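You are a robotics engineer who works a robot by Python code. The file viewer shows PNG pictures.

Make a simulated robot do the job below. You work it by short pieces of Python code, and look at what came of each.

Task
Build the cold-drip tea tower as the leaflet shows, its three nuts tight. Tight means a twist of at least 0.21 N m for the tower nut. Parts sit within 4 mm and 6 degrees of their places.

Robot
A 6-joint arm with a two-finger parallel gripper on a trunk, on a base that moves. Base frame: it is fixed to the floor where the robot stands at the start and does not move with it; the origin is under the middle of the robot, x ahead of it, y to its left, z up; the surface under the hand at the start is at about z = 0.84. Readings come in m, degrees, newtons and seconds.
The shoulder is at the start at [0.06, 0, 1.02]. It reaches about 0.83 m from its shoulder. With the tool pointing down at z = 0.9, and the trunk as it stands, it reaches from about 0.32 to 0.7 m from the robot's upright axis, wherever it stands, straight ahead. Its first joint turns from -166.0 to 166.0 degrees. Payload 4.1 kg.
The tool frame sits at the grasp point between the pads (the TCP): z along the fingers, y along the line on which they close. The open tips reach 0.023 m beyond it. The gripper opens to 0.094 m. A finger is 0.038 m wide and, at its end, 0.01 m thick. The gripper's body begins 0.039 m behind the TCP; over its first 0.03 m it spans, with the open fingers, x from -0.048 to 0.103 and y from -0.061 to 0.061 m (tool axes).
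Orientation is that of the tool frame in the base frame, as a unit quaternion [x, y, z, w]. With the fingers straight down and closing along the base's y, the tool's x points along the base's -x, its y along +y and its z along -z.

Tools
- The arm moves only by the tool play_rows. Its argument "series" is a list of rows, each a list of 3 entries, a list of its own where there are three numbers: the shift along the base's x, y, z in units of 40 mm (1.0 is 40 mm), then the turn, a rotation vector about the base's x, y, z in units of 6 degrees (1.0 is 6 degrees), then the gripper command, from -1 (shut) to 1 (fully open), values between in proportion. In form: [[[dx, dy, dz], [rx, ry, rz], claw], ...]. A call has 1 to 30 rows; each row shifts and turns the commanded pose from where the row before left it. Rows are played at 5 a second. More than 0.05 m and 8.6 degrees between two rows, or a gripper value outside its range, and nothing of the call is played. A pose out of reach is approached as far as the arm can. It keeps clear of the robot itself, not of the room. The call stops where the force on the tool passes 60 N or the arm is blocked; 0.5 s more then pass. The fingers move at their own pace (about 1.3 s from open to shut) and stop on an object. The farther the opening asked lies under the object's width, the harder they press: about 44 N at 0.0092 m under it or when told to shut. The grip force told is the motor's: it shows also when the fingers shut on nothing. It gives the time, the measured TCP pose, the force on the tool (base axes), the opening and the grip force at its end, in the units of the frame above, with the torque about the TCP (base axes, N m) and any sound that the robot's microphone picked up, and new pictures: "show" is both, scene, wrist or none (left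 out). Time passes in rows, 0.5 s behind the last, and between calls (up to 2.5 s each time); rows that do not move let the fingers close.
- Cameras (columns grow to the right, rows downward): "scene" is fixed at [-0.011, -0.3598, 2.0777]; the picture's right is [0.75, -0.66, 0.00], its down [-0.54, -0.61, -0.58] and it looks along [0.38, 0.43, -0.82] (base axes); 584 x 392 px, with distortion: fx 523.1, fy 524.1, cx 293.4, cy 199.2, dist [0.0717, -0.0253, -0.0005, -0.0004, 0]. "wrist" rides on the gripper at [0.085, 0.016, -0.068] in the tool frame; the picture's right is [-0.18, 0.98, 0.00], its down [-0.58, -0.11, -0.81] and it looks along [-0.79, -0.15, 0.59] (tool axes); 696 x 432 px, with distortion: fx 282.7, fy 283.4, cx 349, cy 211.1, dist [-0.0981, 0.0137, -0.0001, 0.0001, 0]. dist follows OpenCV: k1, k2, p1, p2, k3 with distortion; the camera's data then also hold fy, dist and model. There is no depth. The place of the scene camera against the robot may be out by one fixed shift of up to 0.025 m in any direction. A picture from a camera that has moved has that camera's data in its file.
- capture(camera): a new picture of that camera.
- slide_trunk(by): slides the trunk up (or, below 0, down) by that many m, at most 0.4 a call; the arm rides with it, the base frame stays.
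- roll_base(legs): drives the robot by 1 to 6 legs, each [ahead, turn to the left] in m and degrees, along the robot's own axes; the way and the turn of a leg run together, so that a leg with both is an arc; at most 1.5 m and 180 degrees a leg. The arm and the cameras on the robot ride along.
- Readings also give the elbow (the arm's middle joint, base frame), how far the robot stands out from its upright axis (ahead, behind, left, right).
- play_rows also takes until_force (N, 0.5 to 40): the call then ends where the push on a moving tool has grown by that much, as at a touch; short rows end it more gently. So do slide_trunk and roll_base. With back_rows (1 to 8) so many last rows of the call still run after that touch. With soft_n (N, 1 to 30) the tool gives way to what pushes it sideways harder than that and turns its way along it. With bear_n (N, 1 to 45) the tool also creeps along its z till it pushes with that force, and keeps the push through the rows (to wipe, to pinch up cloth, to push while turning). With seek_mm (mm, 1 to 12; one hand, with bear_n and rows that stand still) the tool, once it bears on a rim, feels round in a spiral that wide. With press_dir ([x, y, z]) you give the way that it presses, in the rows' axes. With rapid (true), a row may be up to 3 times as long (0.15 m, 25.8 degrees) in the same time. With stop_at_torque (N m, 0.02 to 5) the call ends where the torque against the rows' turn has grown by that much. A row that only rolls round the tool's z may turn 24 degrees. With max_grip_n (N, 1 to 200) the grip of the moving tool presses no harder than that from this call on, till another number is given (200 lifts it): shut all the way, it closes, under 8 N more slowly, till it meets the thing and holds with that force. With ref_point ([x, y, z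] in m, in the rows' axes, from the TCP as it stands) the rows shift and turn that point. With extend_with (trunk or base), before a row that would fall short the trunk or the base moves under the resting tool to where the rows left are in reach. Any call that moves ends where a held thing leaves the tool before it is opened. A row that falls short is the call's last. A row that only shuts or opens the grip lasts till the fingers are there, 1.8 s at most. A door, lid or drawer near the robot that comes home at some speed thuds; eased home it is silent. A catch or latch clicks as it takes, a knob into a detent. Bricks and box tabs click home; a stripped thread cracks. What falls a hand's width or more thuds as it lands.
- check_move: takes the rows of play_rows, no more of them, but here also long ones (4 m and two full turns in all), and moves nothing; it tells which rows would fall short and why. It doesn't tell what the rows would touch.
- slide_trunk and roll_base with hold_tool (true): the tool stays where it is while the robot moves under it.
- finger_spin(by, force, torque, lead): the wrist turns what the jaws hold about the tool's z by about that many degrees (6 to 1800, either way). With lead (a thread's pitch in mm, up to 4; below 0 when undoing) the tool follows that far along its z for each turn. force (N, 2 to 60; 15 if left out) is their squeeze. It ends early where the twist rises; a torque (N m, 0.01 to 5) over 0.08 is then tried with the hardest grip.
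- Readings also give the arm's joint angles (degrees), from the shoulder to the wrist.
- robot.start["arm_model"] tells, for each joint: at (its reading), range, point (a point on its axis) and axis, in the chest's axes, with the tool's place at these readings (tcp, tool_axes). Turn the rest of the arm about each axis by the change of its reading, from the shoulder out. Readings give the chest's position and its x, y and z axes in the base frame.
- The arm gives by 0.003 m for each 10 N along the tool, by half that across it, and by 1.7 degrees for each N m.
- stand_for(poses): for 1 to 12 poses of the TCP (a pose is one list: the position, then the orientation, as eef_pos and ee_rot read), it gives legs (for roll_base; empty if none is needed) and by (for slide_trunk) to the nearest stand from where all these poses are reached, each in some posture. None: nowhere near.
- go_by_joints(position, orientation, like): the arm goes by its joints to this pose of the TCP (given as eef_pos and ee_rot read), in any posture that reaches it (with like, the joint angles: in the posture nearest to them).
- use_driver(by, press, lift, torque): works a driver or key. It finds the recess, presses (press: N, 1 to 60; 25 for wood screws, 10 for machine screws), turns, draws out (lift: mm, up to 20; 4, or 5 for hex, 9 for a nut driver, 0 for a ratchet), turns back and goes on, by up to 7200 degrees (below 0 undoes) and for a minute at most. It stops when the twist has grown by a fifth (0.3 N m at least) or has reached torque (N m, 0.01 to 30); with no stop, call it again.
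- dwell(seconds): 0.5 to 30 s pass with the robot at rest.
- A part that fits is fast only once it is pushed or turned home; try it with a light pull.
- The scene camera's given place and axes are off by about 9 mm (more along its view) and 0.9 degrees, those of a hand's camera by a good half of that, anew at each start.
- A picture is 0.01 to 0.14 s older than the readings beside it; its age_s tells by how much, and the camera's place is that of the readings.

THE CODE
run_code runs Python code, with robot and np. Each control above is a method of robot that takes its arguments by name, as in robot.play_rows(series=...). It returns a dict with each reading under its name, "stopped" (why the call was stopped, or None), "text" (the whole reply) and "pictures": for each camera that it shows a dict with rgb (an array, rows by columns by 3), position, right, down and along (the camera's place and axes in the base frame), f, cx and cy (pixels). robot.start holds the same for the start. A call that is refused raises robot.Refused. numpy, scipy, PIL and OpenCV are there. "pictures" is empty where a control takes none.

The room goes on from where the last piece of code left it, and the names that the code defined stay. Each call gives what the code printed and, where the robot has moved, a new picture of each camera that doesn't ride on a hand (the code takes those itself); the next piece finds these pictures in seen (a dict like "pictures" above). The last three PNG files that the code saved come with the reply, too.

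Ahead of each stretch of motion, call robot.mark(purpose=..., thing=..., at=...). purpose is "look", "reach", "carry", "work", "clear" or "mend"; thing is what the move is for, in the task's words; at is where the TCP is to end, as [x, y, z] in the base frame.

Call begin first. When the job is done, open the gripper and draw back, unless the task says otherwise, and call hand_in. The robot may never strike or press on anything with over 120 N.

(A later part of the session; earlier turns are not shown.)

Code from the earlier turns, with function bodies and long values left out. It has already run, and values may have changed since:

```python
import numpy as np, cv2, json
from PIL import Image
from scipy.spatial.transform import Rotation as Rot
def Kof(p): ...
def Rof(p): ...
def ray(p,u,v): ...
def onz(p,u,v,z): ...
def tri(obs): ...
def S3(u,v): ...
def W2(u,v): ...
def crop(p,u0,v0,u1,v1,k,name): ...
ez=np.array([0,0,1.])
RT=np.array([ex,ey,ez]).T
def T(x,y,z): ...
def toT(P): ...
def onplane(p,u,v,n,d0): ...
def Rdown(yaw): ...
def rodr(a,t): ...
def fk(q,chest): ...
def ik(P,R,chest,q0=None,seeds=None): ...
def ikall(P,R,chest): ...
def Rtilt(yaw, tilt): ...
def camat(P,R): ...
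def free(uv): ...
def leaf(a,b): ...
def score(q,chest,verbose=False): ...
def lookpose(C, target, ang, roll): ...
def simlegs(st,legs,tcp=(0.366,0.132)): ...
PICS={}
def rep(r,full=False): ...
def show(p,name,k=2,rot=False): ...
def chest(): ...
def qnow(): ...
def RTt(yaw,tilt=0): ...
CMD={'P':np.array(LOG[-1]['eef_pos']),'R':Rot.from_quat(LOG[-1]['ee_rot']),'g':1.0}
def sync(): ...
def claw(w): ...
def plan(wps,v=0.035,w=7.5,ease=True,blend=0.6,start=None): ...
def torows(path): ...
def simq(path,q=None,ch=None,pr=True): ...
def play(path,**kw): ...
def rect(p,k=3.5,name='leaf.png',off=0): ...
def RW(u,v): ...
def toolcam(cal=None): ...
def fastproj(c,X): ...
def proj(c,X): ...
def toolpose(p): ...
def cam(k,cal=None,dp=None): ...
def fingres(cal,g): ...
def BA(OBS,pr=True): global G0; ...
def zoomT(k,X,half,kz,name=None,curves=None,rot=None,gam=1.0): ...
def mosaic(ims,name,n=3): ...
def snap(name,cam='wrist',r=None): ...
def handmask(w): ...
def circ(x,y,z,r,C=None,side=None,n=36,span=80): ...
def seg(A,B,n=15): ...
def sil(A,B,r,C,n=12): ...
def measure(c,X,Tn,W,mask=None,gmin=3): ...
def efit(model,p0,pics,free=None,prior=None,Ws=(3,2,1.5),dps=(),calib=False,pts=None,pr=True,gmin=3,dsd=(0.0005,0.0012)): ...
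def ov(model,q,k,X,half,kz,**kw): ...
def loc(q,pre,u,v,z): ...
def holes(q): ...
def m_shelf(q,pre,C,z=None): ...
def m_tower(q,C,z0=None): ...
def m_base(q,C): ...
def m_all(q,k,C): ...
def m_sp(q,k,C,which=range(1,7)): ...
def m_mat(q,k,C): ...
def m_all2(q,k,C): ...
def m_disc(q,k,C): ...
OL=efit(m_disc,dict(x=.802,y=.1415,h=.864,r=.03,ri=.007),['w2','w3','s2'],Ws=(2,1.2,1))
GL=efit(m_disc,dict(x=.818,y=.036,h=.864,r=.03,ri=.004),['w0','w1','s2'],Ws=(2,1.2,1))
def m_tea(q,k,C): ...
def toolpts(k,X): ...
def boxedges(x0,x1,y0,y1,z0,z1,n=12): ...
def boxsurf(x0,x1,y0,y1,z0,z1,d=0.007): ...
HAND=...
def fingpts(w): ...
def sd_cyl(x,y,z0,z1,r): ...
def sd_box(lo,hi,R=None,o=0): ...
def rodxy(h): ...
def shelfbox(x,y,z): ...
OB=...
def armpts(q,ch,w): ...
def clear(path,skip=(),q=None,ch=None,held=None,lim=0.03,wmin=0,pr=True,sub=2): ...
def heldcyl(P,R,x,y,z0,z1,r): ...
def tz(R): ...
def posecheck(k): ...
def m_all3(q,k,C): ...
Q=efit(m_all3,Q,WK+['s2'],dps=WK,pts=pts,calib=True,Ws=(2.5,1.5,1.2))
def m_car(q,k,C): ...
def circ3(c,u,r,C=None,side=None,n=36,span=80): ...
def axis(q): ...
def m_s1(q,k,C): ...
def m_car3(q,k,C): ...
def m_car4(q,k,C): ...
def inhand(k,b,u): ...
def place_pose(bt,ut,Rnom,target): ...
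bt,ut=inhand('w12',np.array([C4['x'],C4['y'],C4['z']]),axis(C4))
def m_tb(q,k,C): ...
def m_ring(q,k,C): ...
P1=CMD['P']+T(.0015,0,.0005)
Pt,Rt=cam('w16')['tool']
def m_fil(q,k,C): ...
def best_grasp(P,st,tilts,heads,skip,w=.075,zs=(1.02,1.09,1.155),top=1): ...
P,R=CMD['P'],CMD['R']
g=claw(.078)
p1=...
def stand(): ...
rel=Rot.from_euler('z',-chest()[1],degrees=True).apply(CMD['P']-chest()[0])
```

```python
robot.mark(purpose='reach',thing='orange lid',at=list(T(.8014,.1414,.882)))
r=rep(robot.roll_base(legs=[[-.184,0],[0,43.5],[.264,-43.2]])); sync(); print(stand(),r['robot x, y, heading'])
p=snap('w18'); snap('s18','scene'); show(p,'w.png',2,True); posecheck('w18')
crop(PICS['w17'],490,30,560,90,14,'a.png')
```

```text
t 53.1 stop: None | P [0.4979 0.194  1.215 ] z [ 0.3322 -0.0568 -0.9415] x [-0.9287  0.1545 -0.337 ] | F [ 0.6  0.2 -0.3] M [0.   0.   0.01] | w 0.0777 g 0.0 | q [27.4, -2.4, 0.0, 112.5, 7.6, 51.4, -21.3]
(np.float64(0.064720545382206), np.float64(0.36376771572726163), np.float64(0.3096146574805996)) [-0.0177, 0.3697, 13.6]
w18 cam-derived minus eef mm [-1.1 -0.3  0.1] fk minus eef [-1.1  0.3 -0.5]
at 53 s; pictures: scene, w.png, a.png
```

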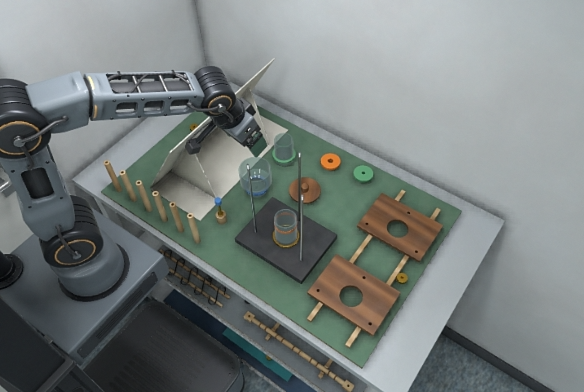

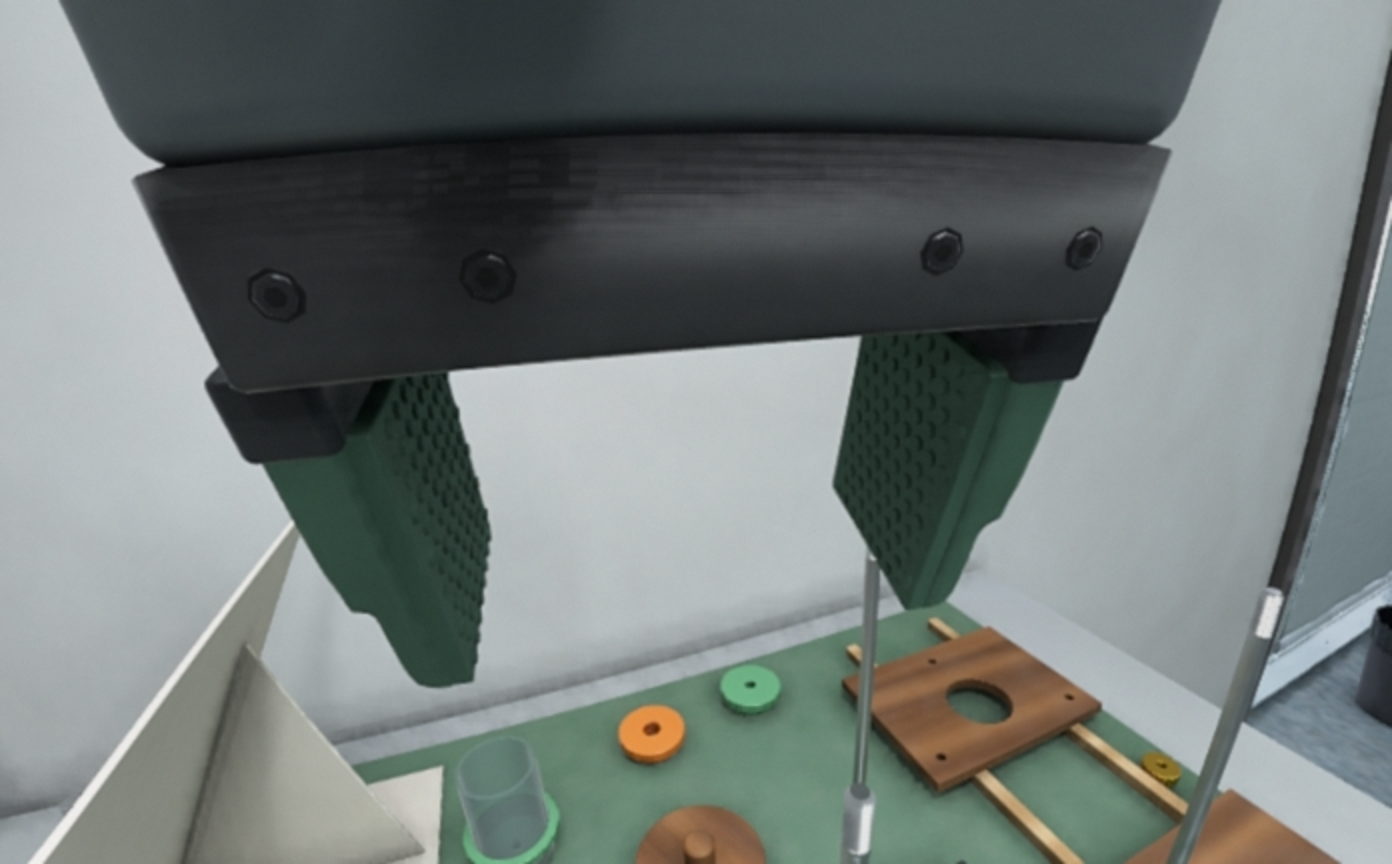

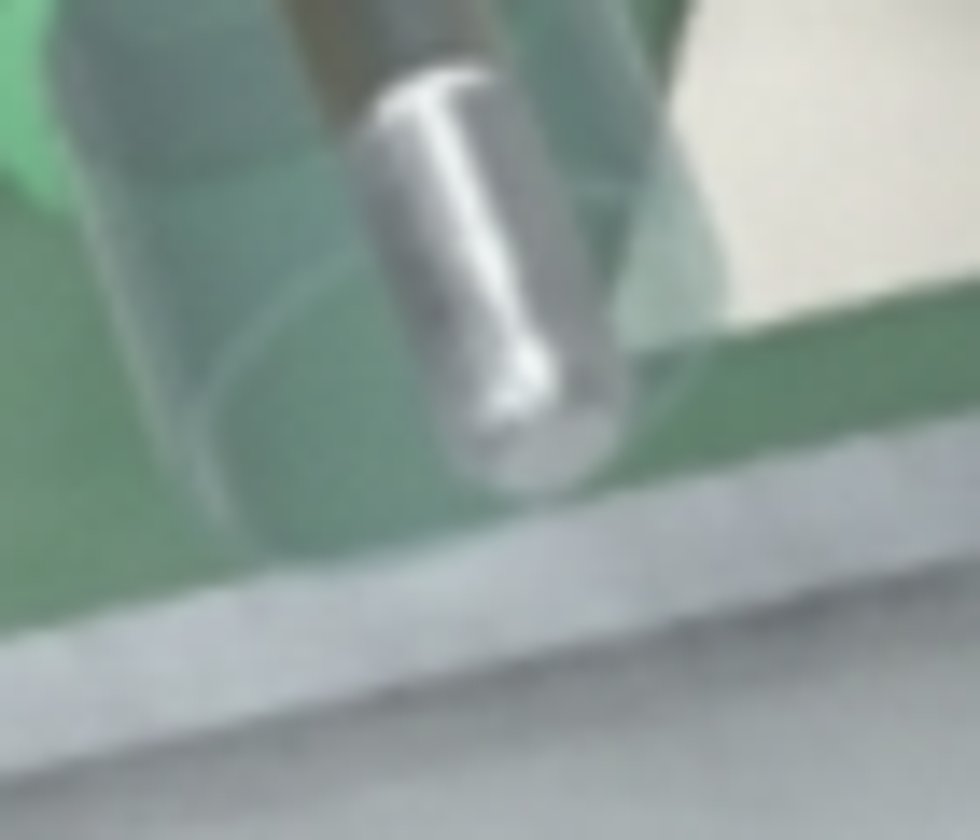

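```python
def m_bg(q,k,C):
    L=lambda u,v:loc(q,'m',u,v,q['mz'])
    return m_shelf(q,'2',C)+m_tower(q,C,1.0)+[seg(L(.3,0),L(q['mw'],0),20),seg(L(q['mw'],0),L(q['mw'],.55),25)]
_=efit(m_bg,Q,['w17','w18'],free=['rr'],dps=['w17','w18'],Ws=(3,2,1.5),dsd=(.001,.002))
def m_lid(q,k,C):
    x,y=q['x'],q['y']; cs=[circ(x,y,q['h'],q['r'],C,'far',span=95),circ(x,y,q['h'],q['ri'],n=10),circ(x,y,q['h']-q['t'],q['r'],C,'near',span=65)]
    if k in('w7','w6'): cs+=[circ(x,y,q['h'],q['r'],C,'near',span=65)]
    return cs
OL=efit(m_lid,dict(OL,t=.008,h=.865,r=.03),['w3','s2','w6','w7','w17','w18'],Ws=(2,1.2,1))
GL=efit(m_lid,dict(GL,t=.008),['w0','w1','s2','w7','w17','w18'],Ws=(2,1.2,1))
mosaic([ov(m_lid,OL,'w7',(.801,.141,.857),40,10,gam=.7),ov(m_lid,GL,'w7',(.816,.037,.857),40,10,gam=.7),ov(m_lid,OL,'w18',(.801,.141,.857),25,16),ov(m_lid,OL,'w6',(.801,.141,.857),40,10,gam=.7)],'a.png',2)
for tl,hd in((24,-18),(27,-18),(27,-14),(27,-22),(30,-18)):
    Rg=RTt(hd,tl); Pg=T(.8045,.1405,.883); pre=Pg-0.06*tz(Rg)
    p1=plan([(T(.63,.205,1.11),Rg,None),(pre,Rg,None),(Pg,Rg,None)],v=.035,blend=1.2); print(tl,hd); clear(p1)
```

```text
rr=2.9(0.0)
   {'w17': (238, 0.12), 'w18': (221, 0.1)}
   dp w17 [-0.18 -0.67  0.06] [-0.02 -0.01  0.02]
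   dp w18 [-0.12 -0.79 -0.03] [ 0.02 -0.05 -0.03]
x=801.3(0.1) y=141.2(0.1) h=865.2(0.1) r=29.5(0.1) ri=7.5(0.1) t=7.9(0.1)
   {'w3': (37, 0.14), 's2': (30, 0.1), 'w6': (64, 0.19), 'w7': (62, 0.19), 'w17': (42, 0.13), 'w18': (44, 0.11)}
x=816.6(0.2) y=36.6(0.1) h=866.0(0.1) r=28.7(0.1) ri=4.4(0.1) t=7.8(0.1)
   {'w0': (42, 0.1), 'w1': (39, 0.15), 's2': (36, 0.2), 'w7': (45, 0.22), 'w17': (41, 0.15), 'w18': (39, 0.11)}
24 -18
n 15 maxerr 0.0 qmin [ 18.  -0.  19.  -0.  31. -19.] qmax [ 26.  89. 112.   7.  49.   1.] maxstep [ 2. 10. 14.  2.  5.  4.] end [19. 89. 19.  0. 48. -0.]
   clear: mat 6@14 finger, ol 9@14 finger, lid 19@14 hand, gl 19@14 finger, leaf 20@14 arm, rodC 21@14 arm, knob 25@14 hand
27 -18
n 15 maxerr 0.0 qmin [ 18.  -0.  31.  -0.  26. -19.] qmax [ 26.  83. 112.   7.  49.   1.] maxstep [ 2.  9. 12.  2.  5.  4.] end [19. 83. 31.  0. 38. -0.]
   clear: mat 6@14 finger, ol 9@14 finger, lid 13@14 hand, gl 19@14 finger, rodC 21@14 arm, knob 23@14 hand, tea 29@10 finger, leaf 29@14 arm
27 -14
n 15 maxerr 0.0 qmin [ 19.  -0.  31.   3.  26. -20.] qmax [ 26.  84. 112.   7.  49.  -7.] maxstep [ 2.  9. 12.  1.  5.  3.] end [19. 84. 31.  3. 38. -7.]
   clear: mat 6@14 finger, ol 9@14 finger, lid 13@14 hand, knob 16@14 hand, rodC 17@14 arm, gl 20@14 finger, tea 29@10 finger
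27 -22
n 15 maxerr 0.0 qmin [ 17.  -0.  31.  -5.  26. -19.] qmax [ 26.  84. 112.   7.  49.   9.] maxstep [ 2.  9. 12.  3.  5.  6.] end [18. 84. 31. -3. 38.  6.]
   clear: mat 6@14 finger, ol 9@14 finger, lid 13@14 hand, gl 19@14 finger, tea 23@14 hand, rodC 24@14 arm, leaf 27@14 arm
30 -18
n 15 maxerr 0.0 qmin [ 18.  -0.  38.  -1.  21. -19.] qmax [ 26.  80. 112.   7.  48.   1.] maxstep [ 2.  8. 11.  2.  6.  4.] end [19. 80. 38.  0. 31. -0.]
   clear: mat 5@14 finger, lid 7@14 hand, ol 9@14 finger, gl 20@14 finger, rodC 22@14 arm, knob 22@14 hand, tank 25@11 hand, tea 28@11 finger
at 53 s; pictures: a.png
```

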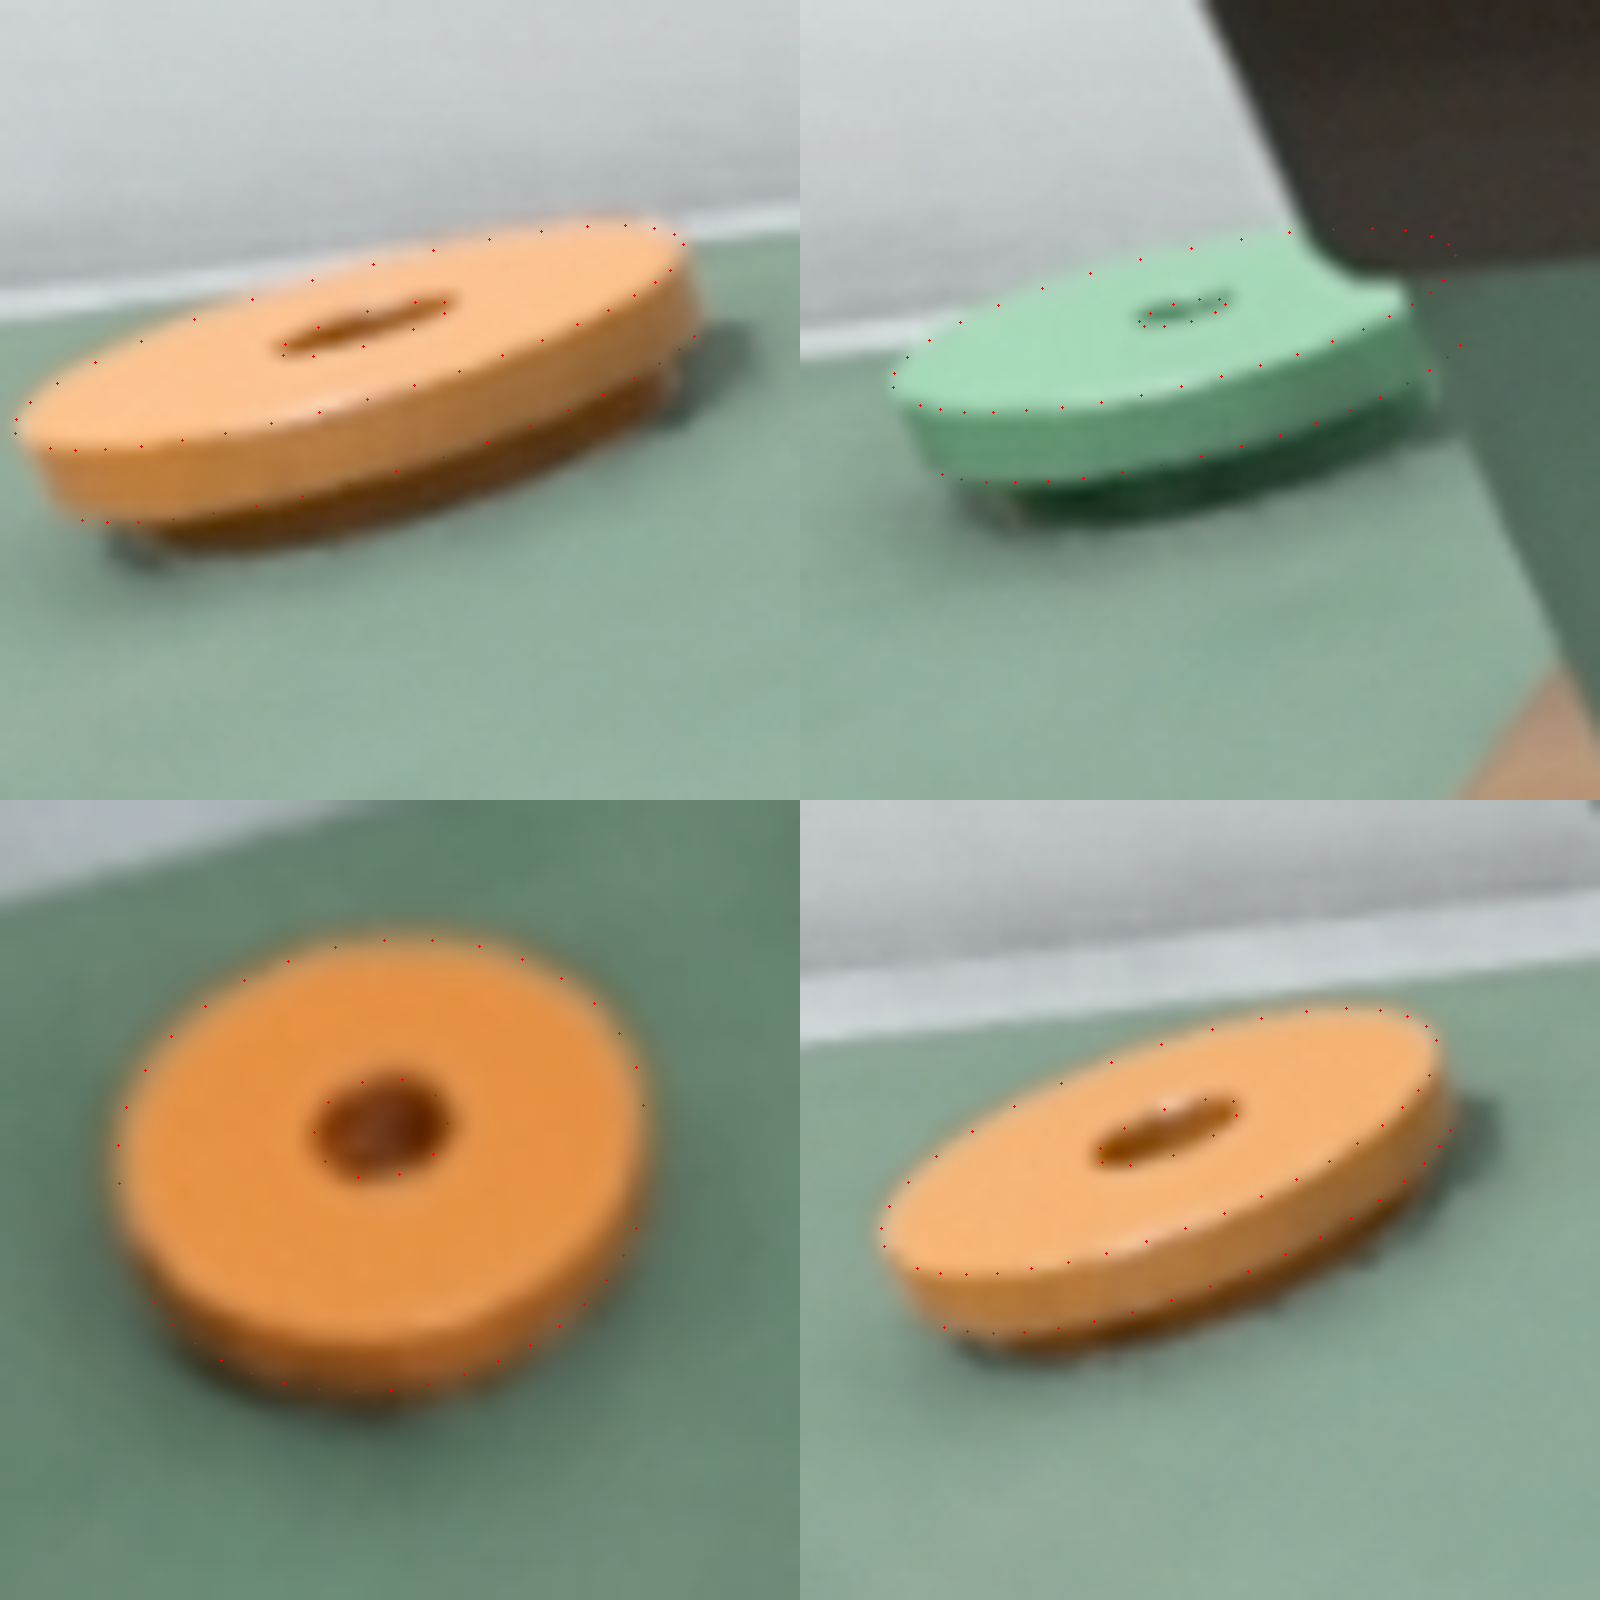

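```python
Rg=RTt(-19,26); hv=np.array([np.cos(np.radians(-19)),np.sin(np.radians(-19)),0]); Pg=RT@(np.array([OL['x'],OL['y'],.8835])+.003*hv); pre=Pg-0.035*tz(Rg)+[0,0,.008]
p1=plan([(T(.63,.2,1.11),Rg,None),(pre,Rg,None)],v=.035,blend=1.5); qs,_=clear(p1)
print(robot.check_move(series=torows(p1+[(Pg,Rg,CMD['g'])]))['text'])
r=play(p1); p=snap('w19'); snap('s19','scene'); show(p,'w.png',2,True); posecheck('w19')
def m_bg2(q,k,C): return m_lid(OL,'w7',C)+m_lid(GL,'w7',C)+m_bg(q,k,C)
_=efit(m_bg2,Q,['w19'],free=['rr'],dps=['w19'],Ws=(4,2,1.5),dsd=(.001,.002))
def trk(k):
    Pt,Rt=cam(k)['tool']; e=toT(Pt-CMD['P']); print('true-cmd mm',(e*1000).round(1),'deg',toT(np.degrees((Rot.from_matrix(Rt)*CMD['R'].inv()).as_rotvec())).round(2),'true',toT(Pt)); return Pt-CMD['P']
e=trk('w19')
```

```text
n 14 maxerr 0.0 qmin [ 18.  -0.  46.  -1.  28. -19.] qmax [ 26.  72. 112.   7.  49.   2.] maxstep [ 2.  8. 11.  2.  5.  4.] end [18. 72. 46. -1. 36.  1.]
   clear: tea 29@13 hand
every row is in reach
t 56.6 stop: None | P [0.7899 0.1451 0.9229] z [ 0.4136 -0.1413 -0.8994] x [-0.8486  0.298  -0.4371] | F [-0.4  1.1 -0.7] M [-0.01  0.01  0.03] | w 0.0777 g 0.1 | q [18.4, 72.1, 0.0, 46.4, -0.7, 35.6, 1.6]
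    {"joints allow a turn about the tool's z of": [170.0, -170.0]}
    err mm [ 0.2 -0.1 -0.1] deg [ 0.21  0.01 -0.26]
w19 cam-derived minus eef mm [-1.1  1.2  0.4] fk minus eef [-1.1  0.2  0. ]
rr=2.9(50.0)
   {'w19': (157, 0.25)}
   dp w19 [-0.71 -1.71 -0.05] [-0.07  0.07  0.18]
true-cmd mm [-1.  -1.2  0.1] deg [ 0.12  0.11 -0.05] true [0.7886 0.144  0.923 ]
at 57 s; pictures: scene, w.png
```

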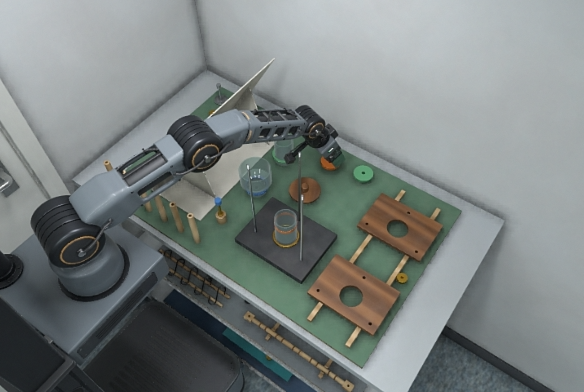

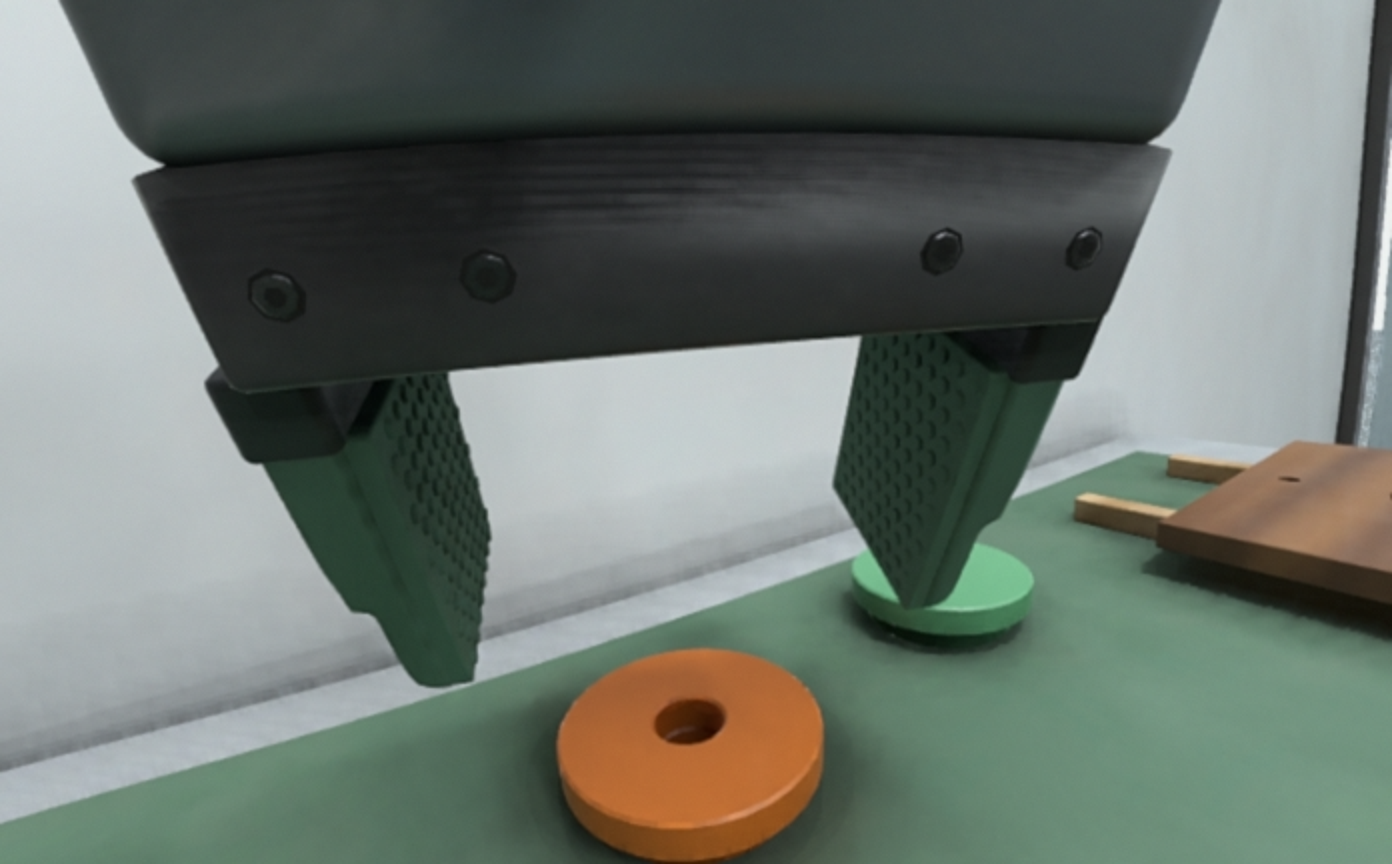

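```python
Pc_=Pg-e
r=play(plan([(Pc_,Rg,None)],v=.014)+[(Pc_,Rg,-1.0)],max_grip_n=30); p=snap('w20'); show(p,'w.png',2,True); posecheck('w20')
_=efit(m_bg2,Q,['w20'],free=['rr'],dps=['w20'],Ws=(4,2,1.5),dsd=(.001,.002)); e=trk('w20')
```

```text
t 59.5 stop: None | P [0.8044 0.1419 0.8841] z [ 0.4136 -0.1413 -0.8994] x [-0.8486  0.298  -0.4371] | F [-0.4  0.8  0.3] M [ 0.01 -0.01  0.03] | w 0.056 g 26.9 | q [18.3, 84.3, 0.0, 29.3, -0.7, 40.5, 1.7]
    {"joints allow a turn about the tool's z of": [170.0, -170.0]}
    err mm [-0.7  0.4  0.7] deg [ 0.21  0.01 -0.26]
w20 cam-derived minus eef mm [-0.3  0.6 -0.2] fk minus eef [-0.1 -0.3 -0.5]
rr=2.9(50.0)
   {'w20': (133, 0.25)}
   dp w20 [-0.41 -1.97 -0.61] [0.01 0.18 0.14]
true-cmd mm [-1.3 -1.3 -0. ] deg [ 0.19  0.24 -0.05] true [0.8038 0.1402 0.8834]
at 60 s; pictures: scene, w.png
```

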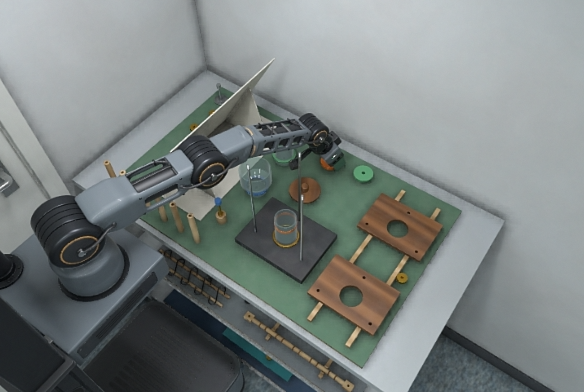

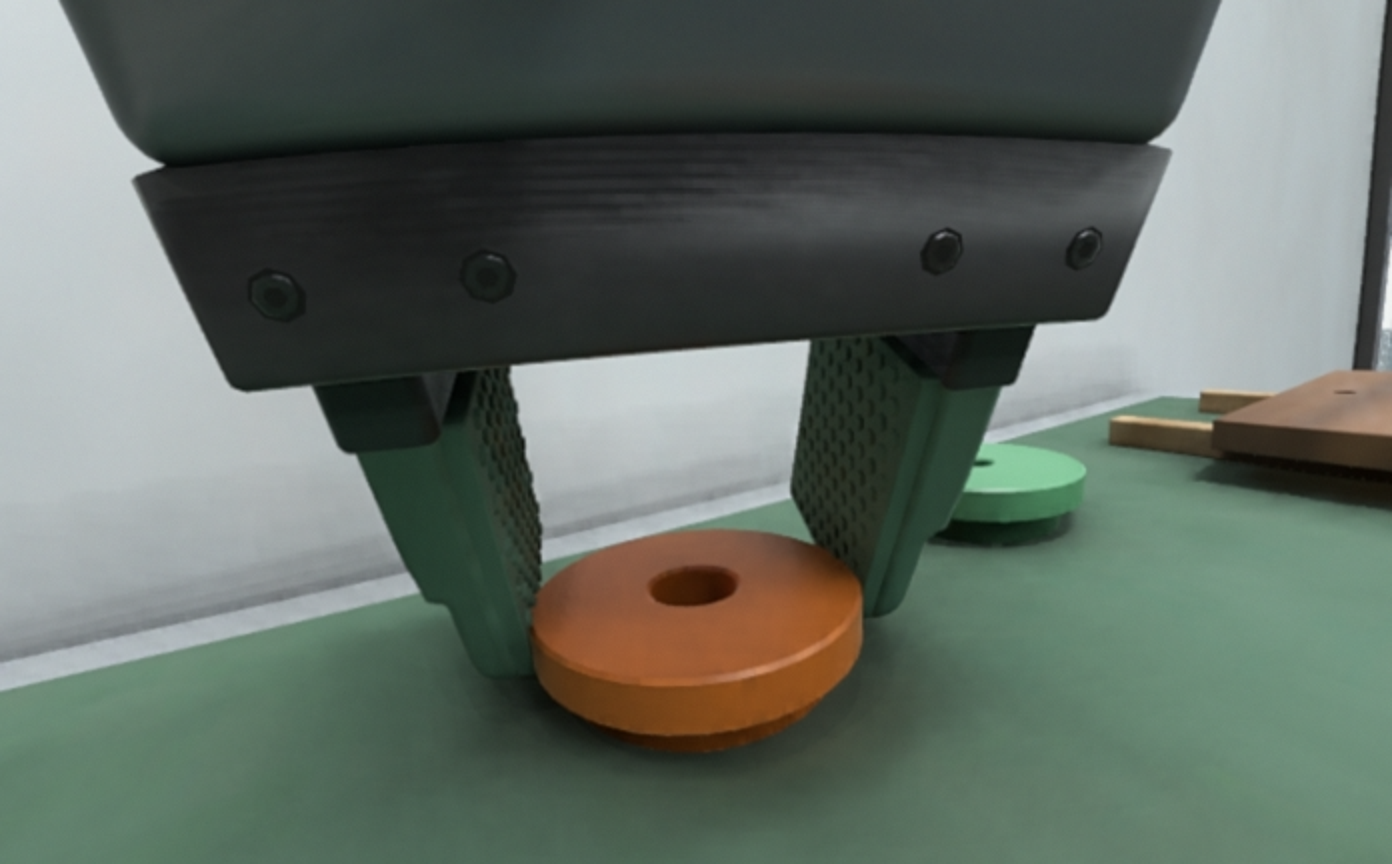

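```python
snap('w21'); print(np.abs(PICS['w21']['rgb'].astype(int)-PICS['w20']['rgb']).mean())
robot.mark(purpose='carry',thing='orange lid',at=list(T(.511,.094,.985)))
r=play(plan([(Pc_-0.03*tz(Rg)+[0,0,.006],Rg,None)],v=.012)); p=snap('w22')
mosaic([np.array(Image.fromarray(PICS[k]['rgb'][::-1,::-1][230:410,210:490]).resize((840,540),Image.BICUBIC)) for k in('w20','w21','w22')],'a.png',2)
```

```text
3.9900245671917127
t 60.7 stop: None | P [0.7907 0.1451 0.9165] z [ 0.4116 -0.1406 -0.9005] x [-0.8496  0.2982 -0.4349] | F [ 0.4 -0.4  0.4] M [ 0.   -0.03 -0.01] | w 0.056 g 26.5 | q [18.3, 73.8, 0.0, 44.3, -0.8, 36.1, 1.8]
    {"joints allow a turn about the tool's z of": [170.0, -170.0]}
    err mm [-2.  -0.6  0.1] deg [ 0.25  0.14 -0.25]
at 61 s; pictures: scene, a.png
```

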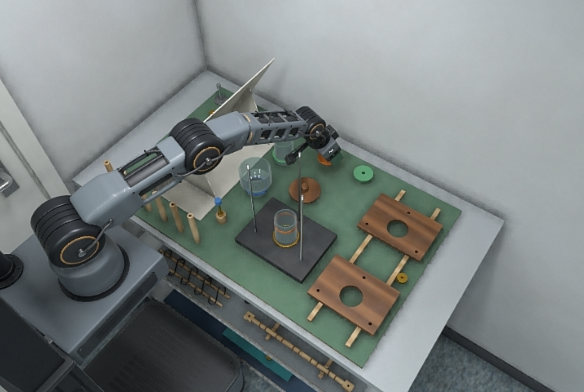

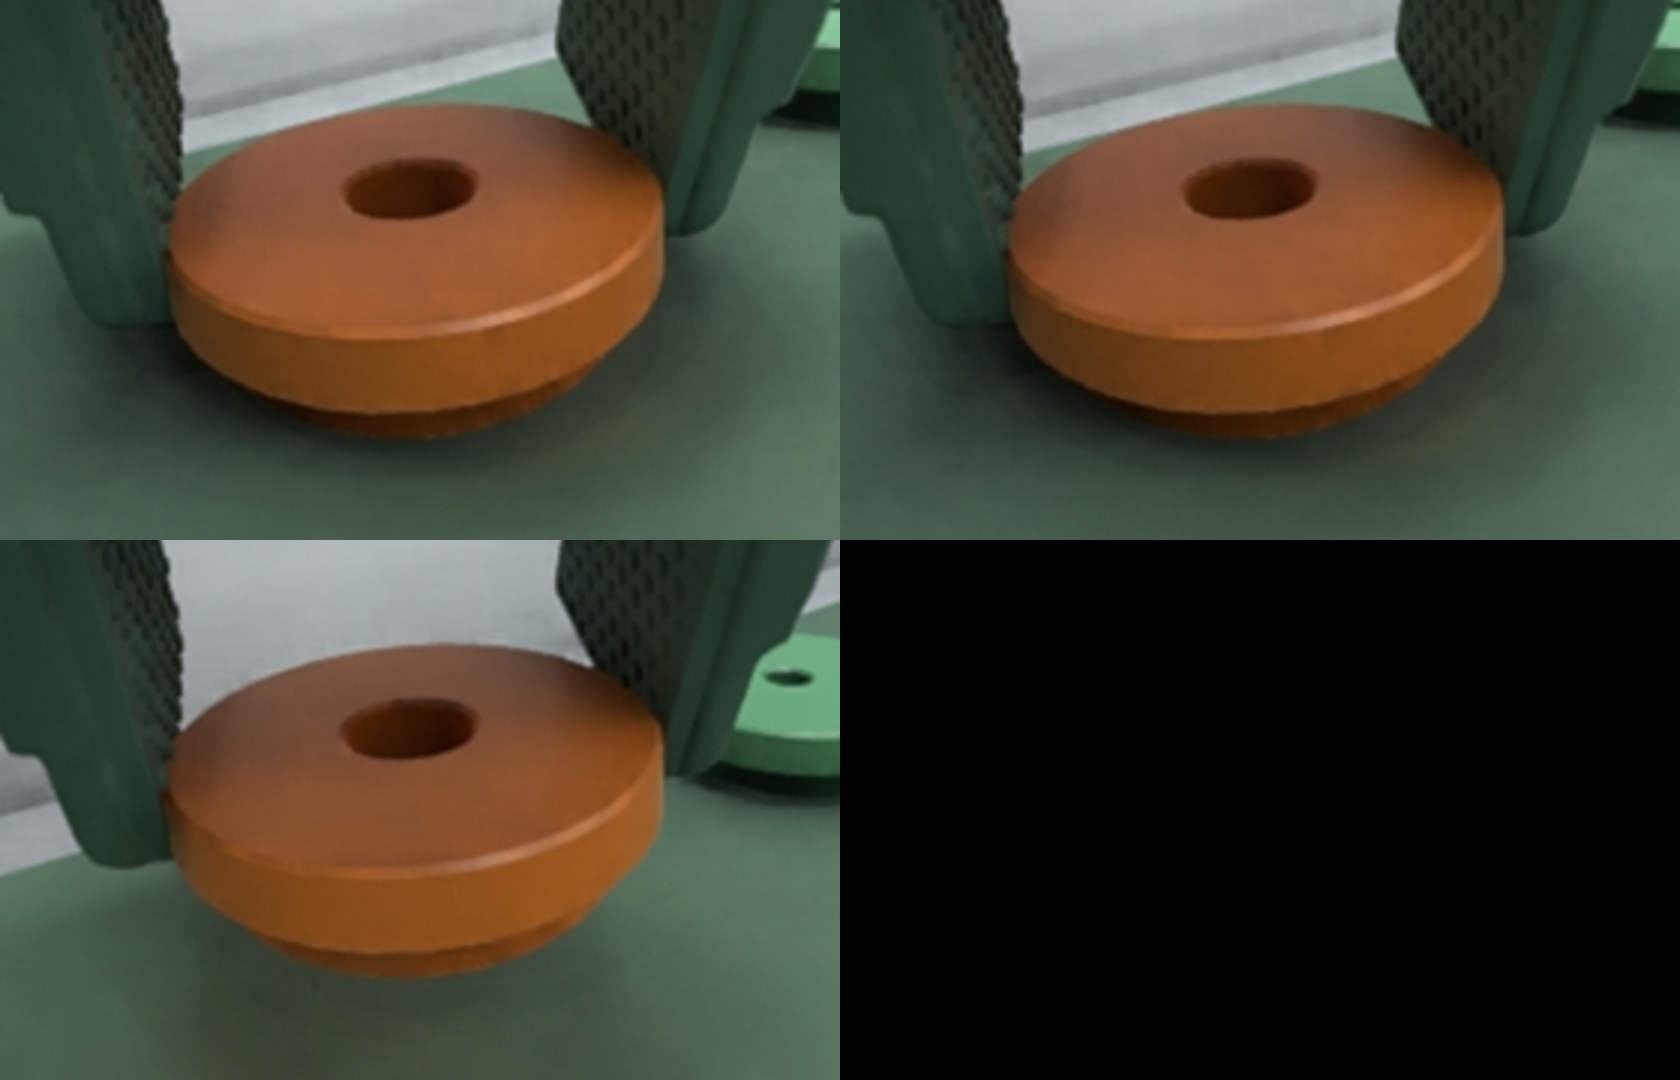

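```python
def m_lid3(q,k,C):
    b=np.array([q['x'],q['y'],q['z']]); u=axis(q)
    return [circ3(b,u,q['r'],C,'far',span=70),circ3(b,u,q['ri'],C,'far',n=14),circ3(b-q['t']*u,u,q['r'],C,'near',span=70),circ3(b-.0005*u,u,q['r'],C,'near',span=65)]
d=toT(cam('w22')['tool'][0]-cam('w20')['tool'][0])
L3=efit(m_lid3,dict(x=OL['x']+d[0],y=OL['y']+d[1],z=OL['h']+d[2],ax=0,ay=0,r=.0295,ri=.0075,t=.008),['w22'],free=['x','y','z','ax','ay'],prior={'ax':(0,.001),'ay':(0,.001)},Ws=(4,2,1.5))
bt,ut=inhand('w22',np.array([L3['x'],L3['y'],L3['z']]),axis(L3)); print(bt,ut)
print(inhand('w20',np.array([OL['x'],OL['y'],OL['h']]),ez))
def m_car5(q,k,C):
    x,y=q['x'],q['y'];z=.872;r=.0295
    return sil((x,y,z+.01),(x,y,z+.083),r,C)+[circ(x,y,z+.086,r,C,'far'),circ(x,y,z+.0612,r,C,'near',span=65),circ(x,y,z+.0693,r,C,'near',span=65)]
CP=efit(m_car5,dict(x=.508,y=.094),['s17','s18'],Ws=(1.5,1))
bt,ut=inhand('w20',np.array([OL['x'],OL['y'],OL['h']]),ez)
Pp,Rp=place_pose(bt,ut,RTt(5,26),(.5082,.0942,.958+.008)); print(toT(Pp))
hc=np.array([bt+Rot.align_vectors([ut],[ez])[0].apply([.03*np.cos(a),.03*np.sin(a),z]) for a in np.linspace(0,6.28,24) for z in (0,-.017)])
p3=plan([(T(.66,.185,1.09),None,None),(T(.57,.16,1.225),RTt(-8,26),None),(T(.508,.094,1.225),Rp,None),(T(.508,.094,1.1),Rp,None),(Pp+[0,0,.025],Rp,None)],v=.033,blend=1.2); qs3,_=clear(p3,held=hc,skip=['ol'],wmin=.058)
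```

```text
x=788.7(0.1) y=145.9(0.1) z=898.1(0.1) ax=0.6(0.2) ay=0.1(0.2)
   {'w22': (48, 0.19)}
[0.0102 0.0001 0.0151] [-0.4394  0.0061 -0.8983]
(array([0.0104, 0.0001, 0.0152]), array([-0.4339,  0.0017, -0.901 ]))
x=507.6(0.1) y=93.8(0.1)
   {'s17': (73, 0.19), 's18': (74, 0.18)}
[0.5109 0.0943 0.9842]
n 22 maxerr 0.0 qmin [ 18.   8.  51.  -1.  27. -84.] qmax [ 42.  69. 114.  44.  53.   2.] maxstep [ 5.  8. 11.  5.  5. 11.] end [ 42.  28. 114.  44.  27. -84.]
   clear: car 16@21 held, rodA 19@19 hand, rodC 26@21 hand, rodB 29@21 held, tea 29@0 hand
at 61 s; pictures: none, as the robot has not moved
```

```python
Pp,Rp=place_pose(bt,ut,RTt(3,26),(.5080,.0940,.958+.008))
p3=plan([(T(.66,.185,1.09),None,None),(T(.57,.16,1.225),RTt(-8,26),None),(T(.508,.094,1.225),Rp,None),(T(.508,.094,1.1),Rp,None),(Pp+[0,0,.022],Rp,None)],v=.033,blend=1.2)
r=play(p3); p=snap('w23'); snap('s23','scene'); show(p,'w.png',2,True); posecheck('w23')
def m_tc(q,k,C): return m_tower(q,C)+m_base(q,C)+m_shelf(q,'2',C)
_=efit(m_tc,Q,['w23'],free=['rr'],dps=['w23'],Ws=(5,2.5,1.5),dsd=(.0015,.002)); e=trk('w23')
Pt,Rt=cam('w23')['tool']; print('lid top centre',toT(Pt+Rt@bt))
CP=efit(m_car5,CP,['w23'],Ws=(4,2,1.5))
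t=toT(Pt+Rt@bt); L3=efit(m_lid3,dict(L3,x=t[0],y=t[1],z=t[2],ax=0,ay=0),['w23'],free=['x','y','z','ax','ay'],prior={'ax':(0,.001),'ay':(0,.001)},Ws=(4,2,1.5))
```

```text
t 65.6 stop: None | P [0.5103 0.0935 1.0066] z [ 0.4334  0.0266 -0.9008] x [-0.8999 -0.0418 -0.4342] | F [ 0.2  0.3 -0.7] M [0.01 0.02 0.02] | w 0.056 g 26.7 | q [42.0, 27.6, 0.0, 114.4, 44.5, 26.0, -83.0]
    {"joints allow a turn about the tool's z of": [250.0, -90.0]}
    err mm [-0.4 -0.5  0.4] deg [ 0.23 -0.01 -0.18]
w23 cam-derived minus eef mm [-1.7 -1.7 -1.1] fk minus eef [-0.2 -0.   0.2]
rr=3.0(0.0)
   {'w23': (167, 0.12)}
   dp w23 [ 0.49 -0.31  0.86] [-0.03  0.06  0.  ]
true-cmd mm [-0.8 -1.7  0.7] deg [ 0.15  0.05 -0.21] true [0.51   0.0924 1.0069]
lid top centre [0.5072 0.0924 0.9887]
x=508.0(0.1) y=94.6(0.1)
   {'w23': (13, 0.71)}
x=507.5(0.2) y=92.4(0.1) z=988.8(0.1) ax=0.5(0.2) ay=0.0(0.2)
   {'w23': (50, 0.2)}
at 66 s; pictures: scene, w.png
```

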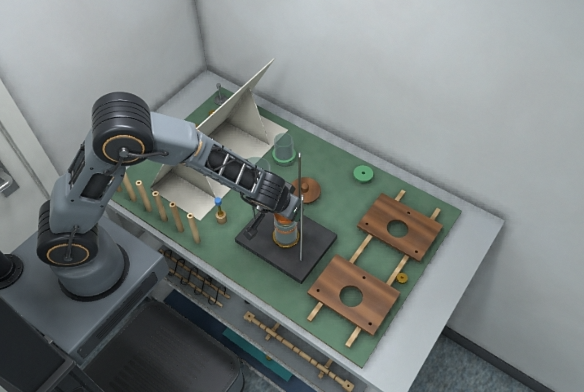

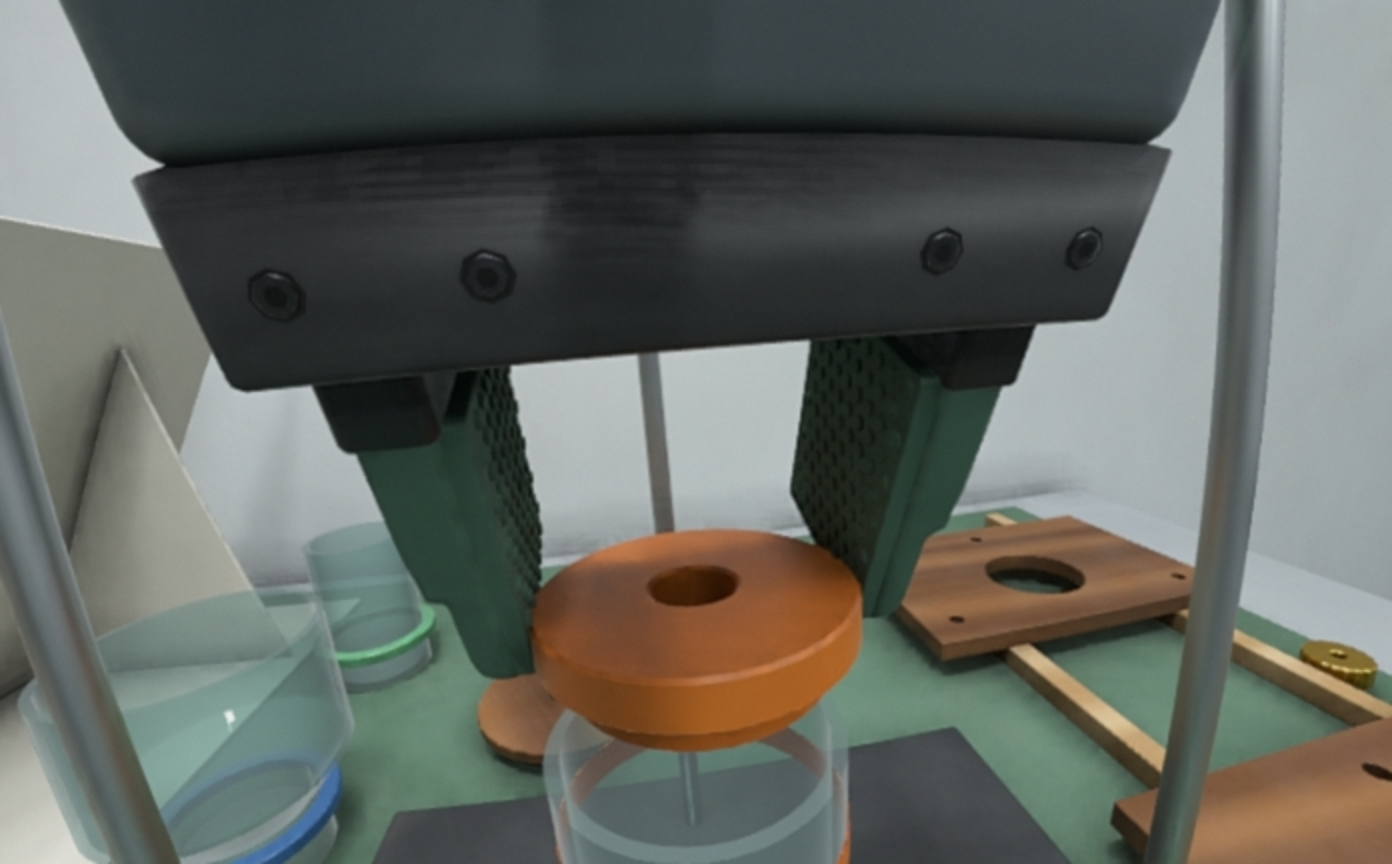

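```python
def m_rim(q,k,C):
    x,y,z=q['x'],q['y'],q['h']; return [circ(x,y,z,q['r'],C,'near',span=100,n=60),circ(x,y,z,q['ri'],C,'near',span=100,n=60)]
RM=efit(m_rim,dict(x=.508,y=.094,h=.958,r=.0295,ri=.0264),['w23'],free=['x','y','h'],Ws=(4,2,1.5))
d=np.array([RM['x']-L3['x'],RM['y']-L3['y'],0]); print(d)
P1=CMD['P']+RT@d+[0,0,-.009]
r=play(plan([(P1,None,None),(P1+[0,0,-.0165],None,None)],v=.004,ease=False,blend=0),until_force=5); p=snap('w24'); show(p,'w.png',2,True)
_=efit(m_tc,Q,['w24'],free=['rr'],dps=['w24'],Ws=(5,2.5,1.5),dsd=(.0015,.002))
Pt,Rt=cam('w24')['tool']; t=toT(Pt+Rt@bt); L3=efit(m_lid3,dict(L3,x=t[0],y=t[1],z=t[2],ax=0,ay=0),['w24'],free=['x','y','z','ax','ay'],prior={'ax':(0,.002),'ay':(0,.002)},Ws=(4,2,1.5))
```

```text
x=508.2(0.1) y=94.7(0.0) h=957.2(0.1)
   {'w23': (53, 0.16)}
[0.0007 0.0022 0.    ]
t 67.7 stop: stopped in row 7: the force on the tool changed by as much as was asked; the commanded pose now lies on the row's line, as far along as the tool got | P [0.5097 0.0949 0.9852] z [ 0.4332  0.0246 -0.9009] x [-0.9    -0.0423 -0.4339] | F [ 0.3 -0.3  2.5] M [-0.06 -0.01  0.  ] | w 0.056 g 26.4 | q [41.7, 30.4, 0.0, 114.7, 49.4, 23.7, -88.1]
    {"joints allow a turn about the tool's z of": [260.0, -80.0], 'stopped in row 7': "the force on the tool changed by as much as was asked; the commanded pose now lies on the row's line, as far along as the tool got"}
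    err mm [0. 0. 0.] deg [0. 0. 0.]
rr=3.0(0.0)
   {'w24': (172, 0.15)}
   dp w24 [ 0.31 -0.12  0.97] [-0.03  0.03  0.  ]
x=508.1(0.1) y=94.7(0.0) z=967.2(0.1) ax=0.5(0.2) ay=-0.0(0.2)
   {'w24': (48, 0.22)}
at 68 s; pictures: scene, w.png
```

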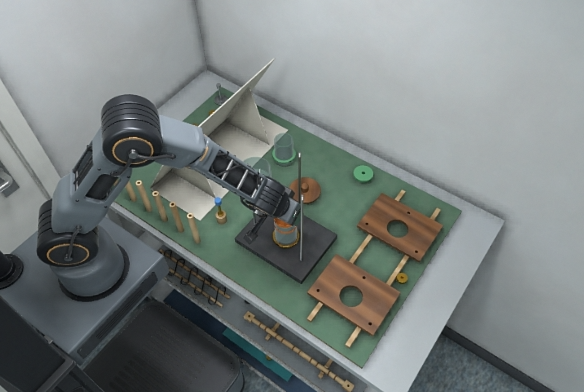

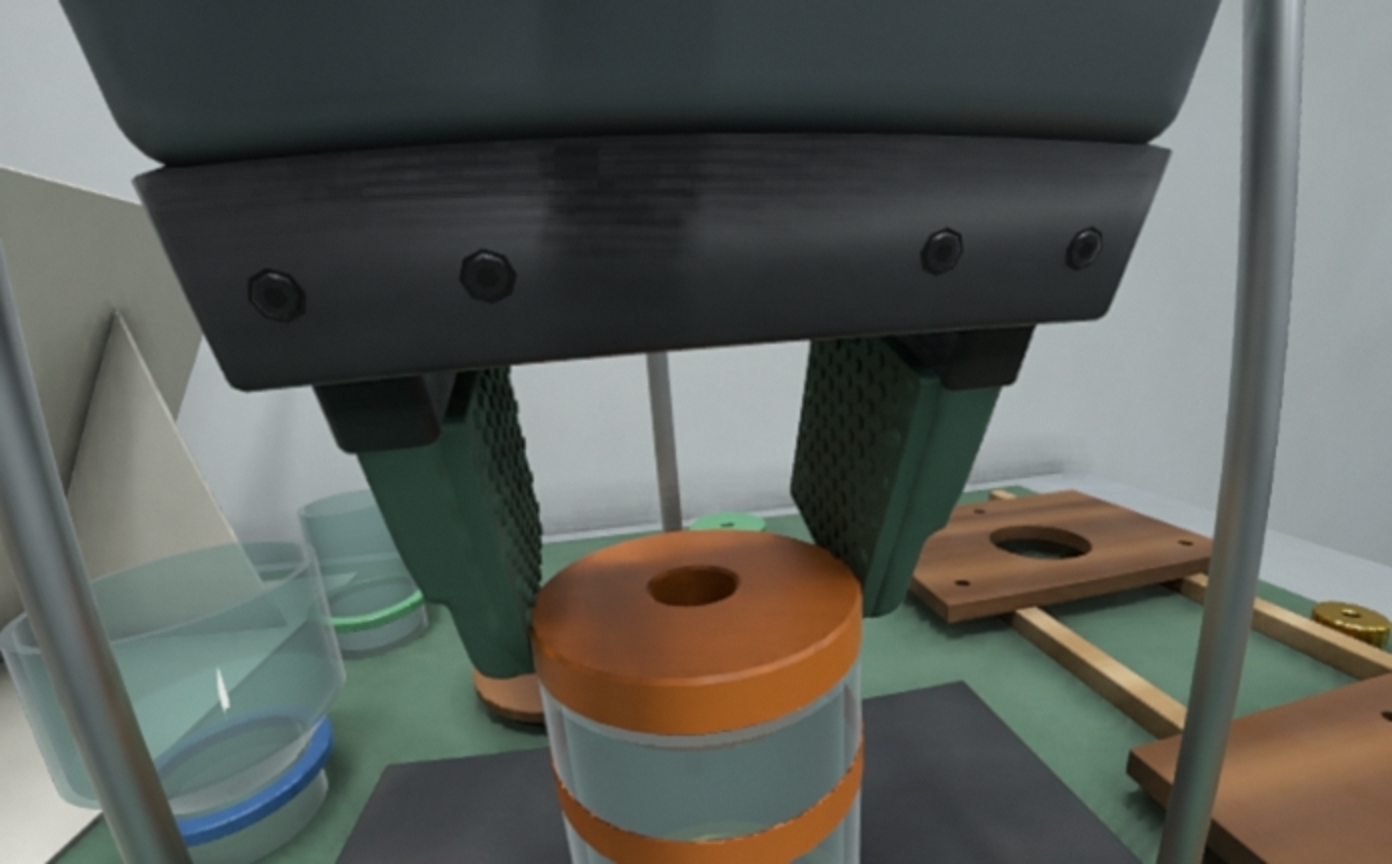

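```python
robot.mark(purpose='clear',thing='orange lid',at=list(T(.43,.094,1.06)))
r=play([(CMD['P'],CMD['R'],claw(.074))]); p=snap('w25'); show(p,'w.png',2,True)
_=efit(m_tc,Q,['w25'],free=['rr'],dps=['w25'],Ws=(5,2.5,1.5),dsd=(.0015,.002))
L3=efit(m_lid3,dict(L3,z=.9655),['w25'],free=['x','y','z','ax','ay'],prior={'ax':(0,.002),'ay':(0,.002)},Ws=(4,2,1.5))
```

```text
t 68.7 stop: None | P [0.5102 0.0953 0.9851] z [ 0.4332  0.0246 -0.9009] x [-0.9    -0.0423 -0.4339] | F [0.1 0.5 0. ] M [-0.   -0.02  0.  ] | w 0.074 g 0.1 | q [41.6, 30.4, 0.0, 114.7, 49.4, 23.6, -88.0]
    {'mean force': [0.05, 0.03, 0.69], "joints allow a turn about the tool's z of": [260.0, -80.0]}
    err mm [ 0.5  0.4 -0.1] deg [0. 0. 0.]
rr=3.0(0.0)
   {'w25': (145, 0.15)}
   dp w25 [ 0.29 -0.12  0.99] [-0.03  0.05 -0.03]
x=508.7(0.1) y=94.8(0.0) z=965.5(0.1) ax=0.2(0.2) ay=-0.1(0.2)
   {'w25': (60, 0.19)}
at 69 s; pictures: scene, w.png
```

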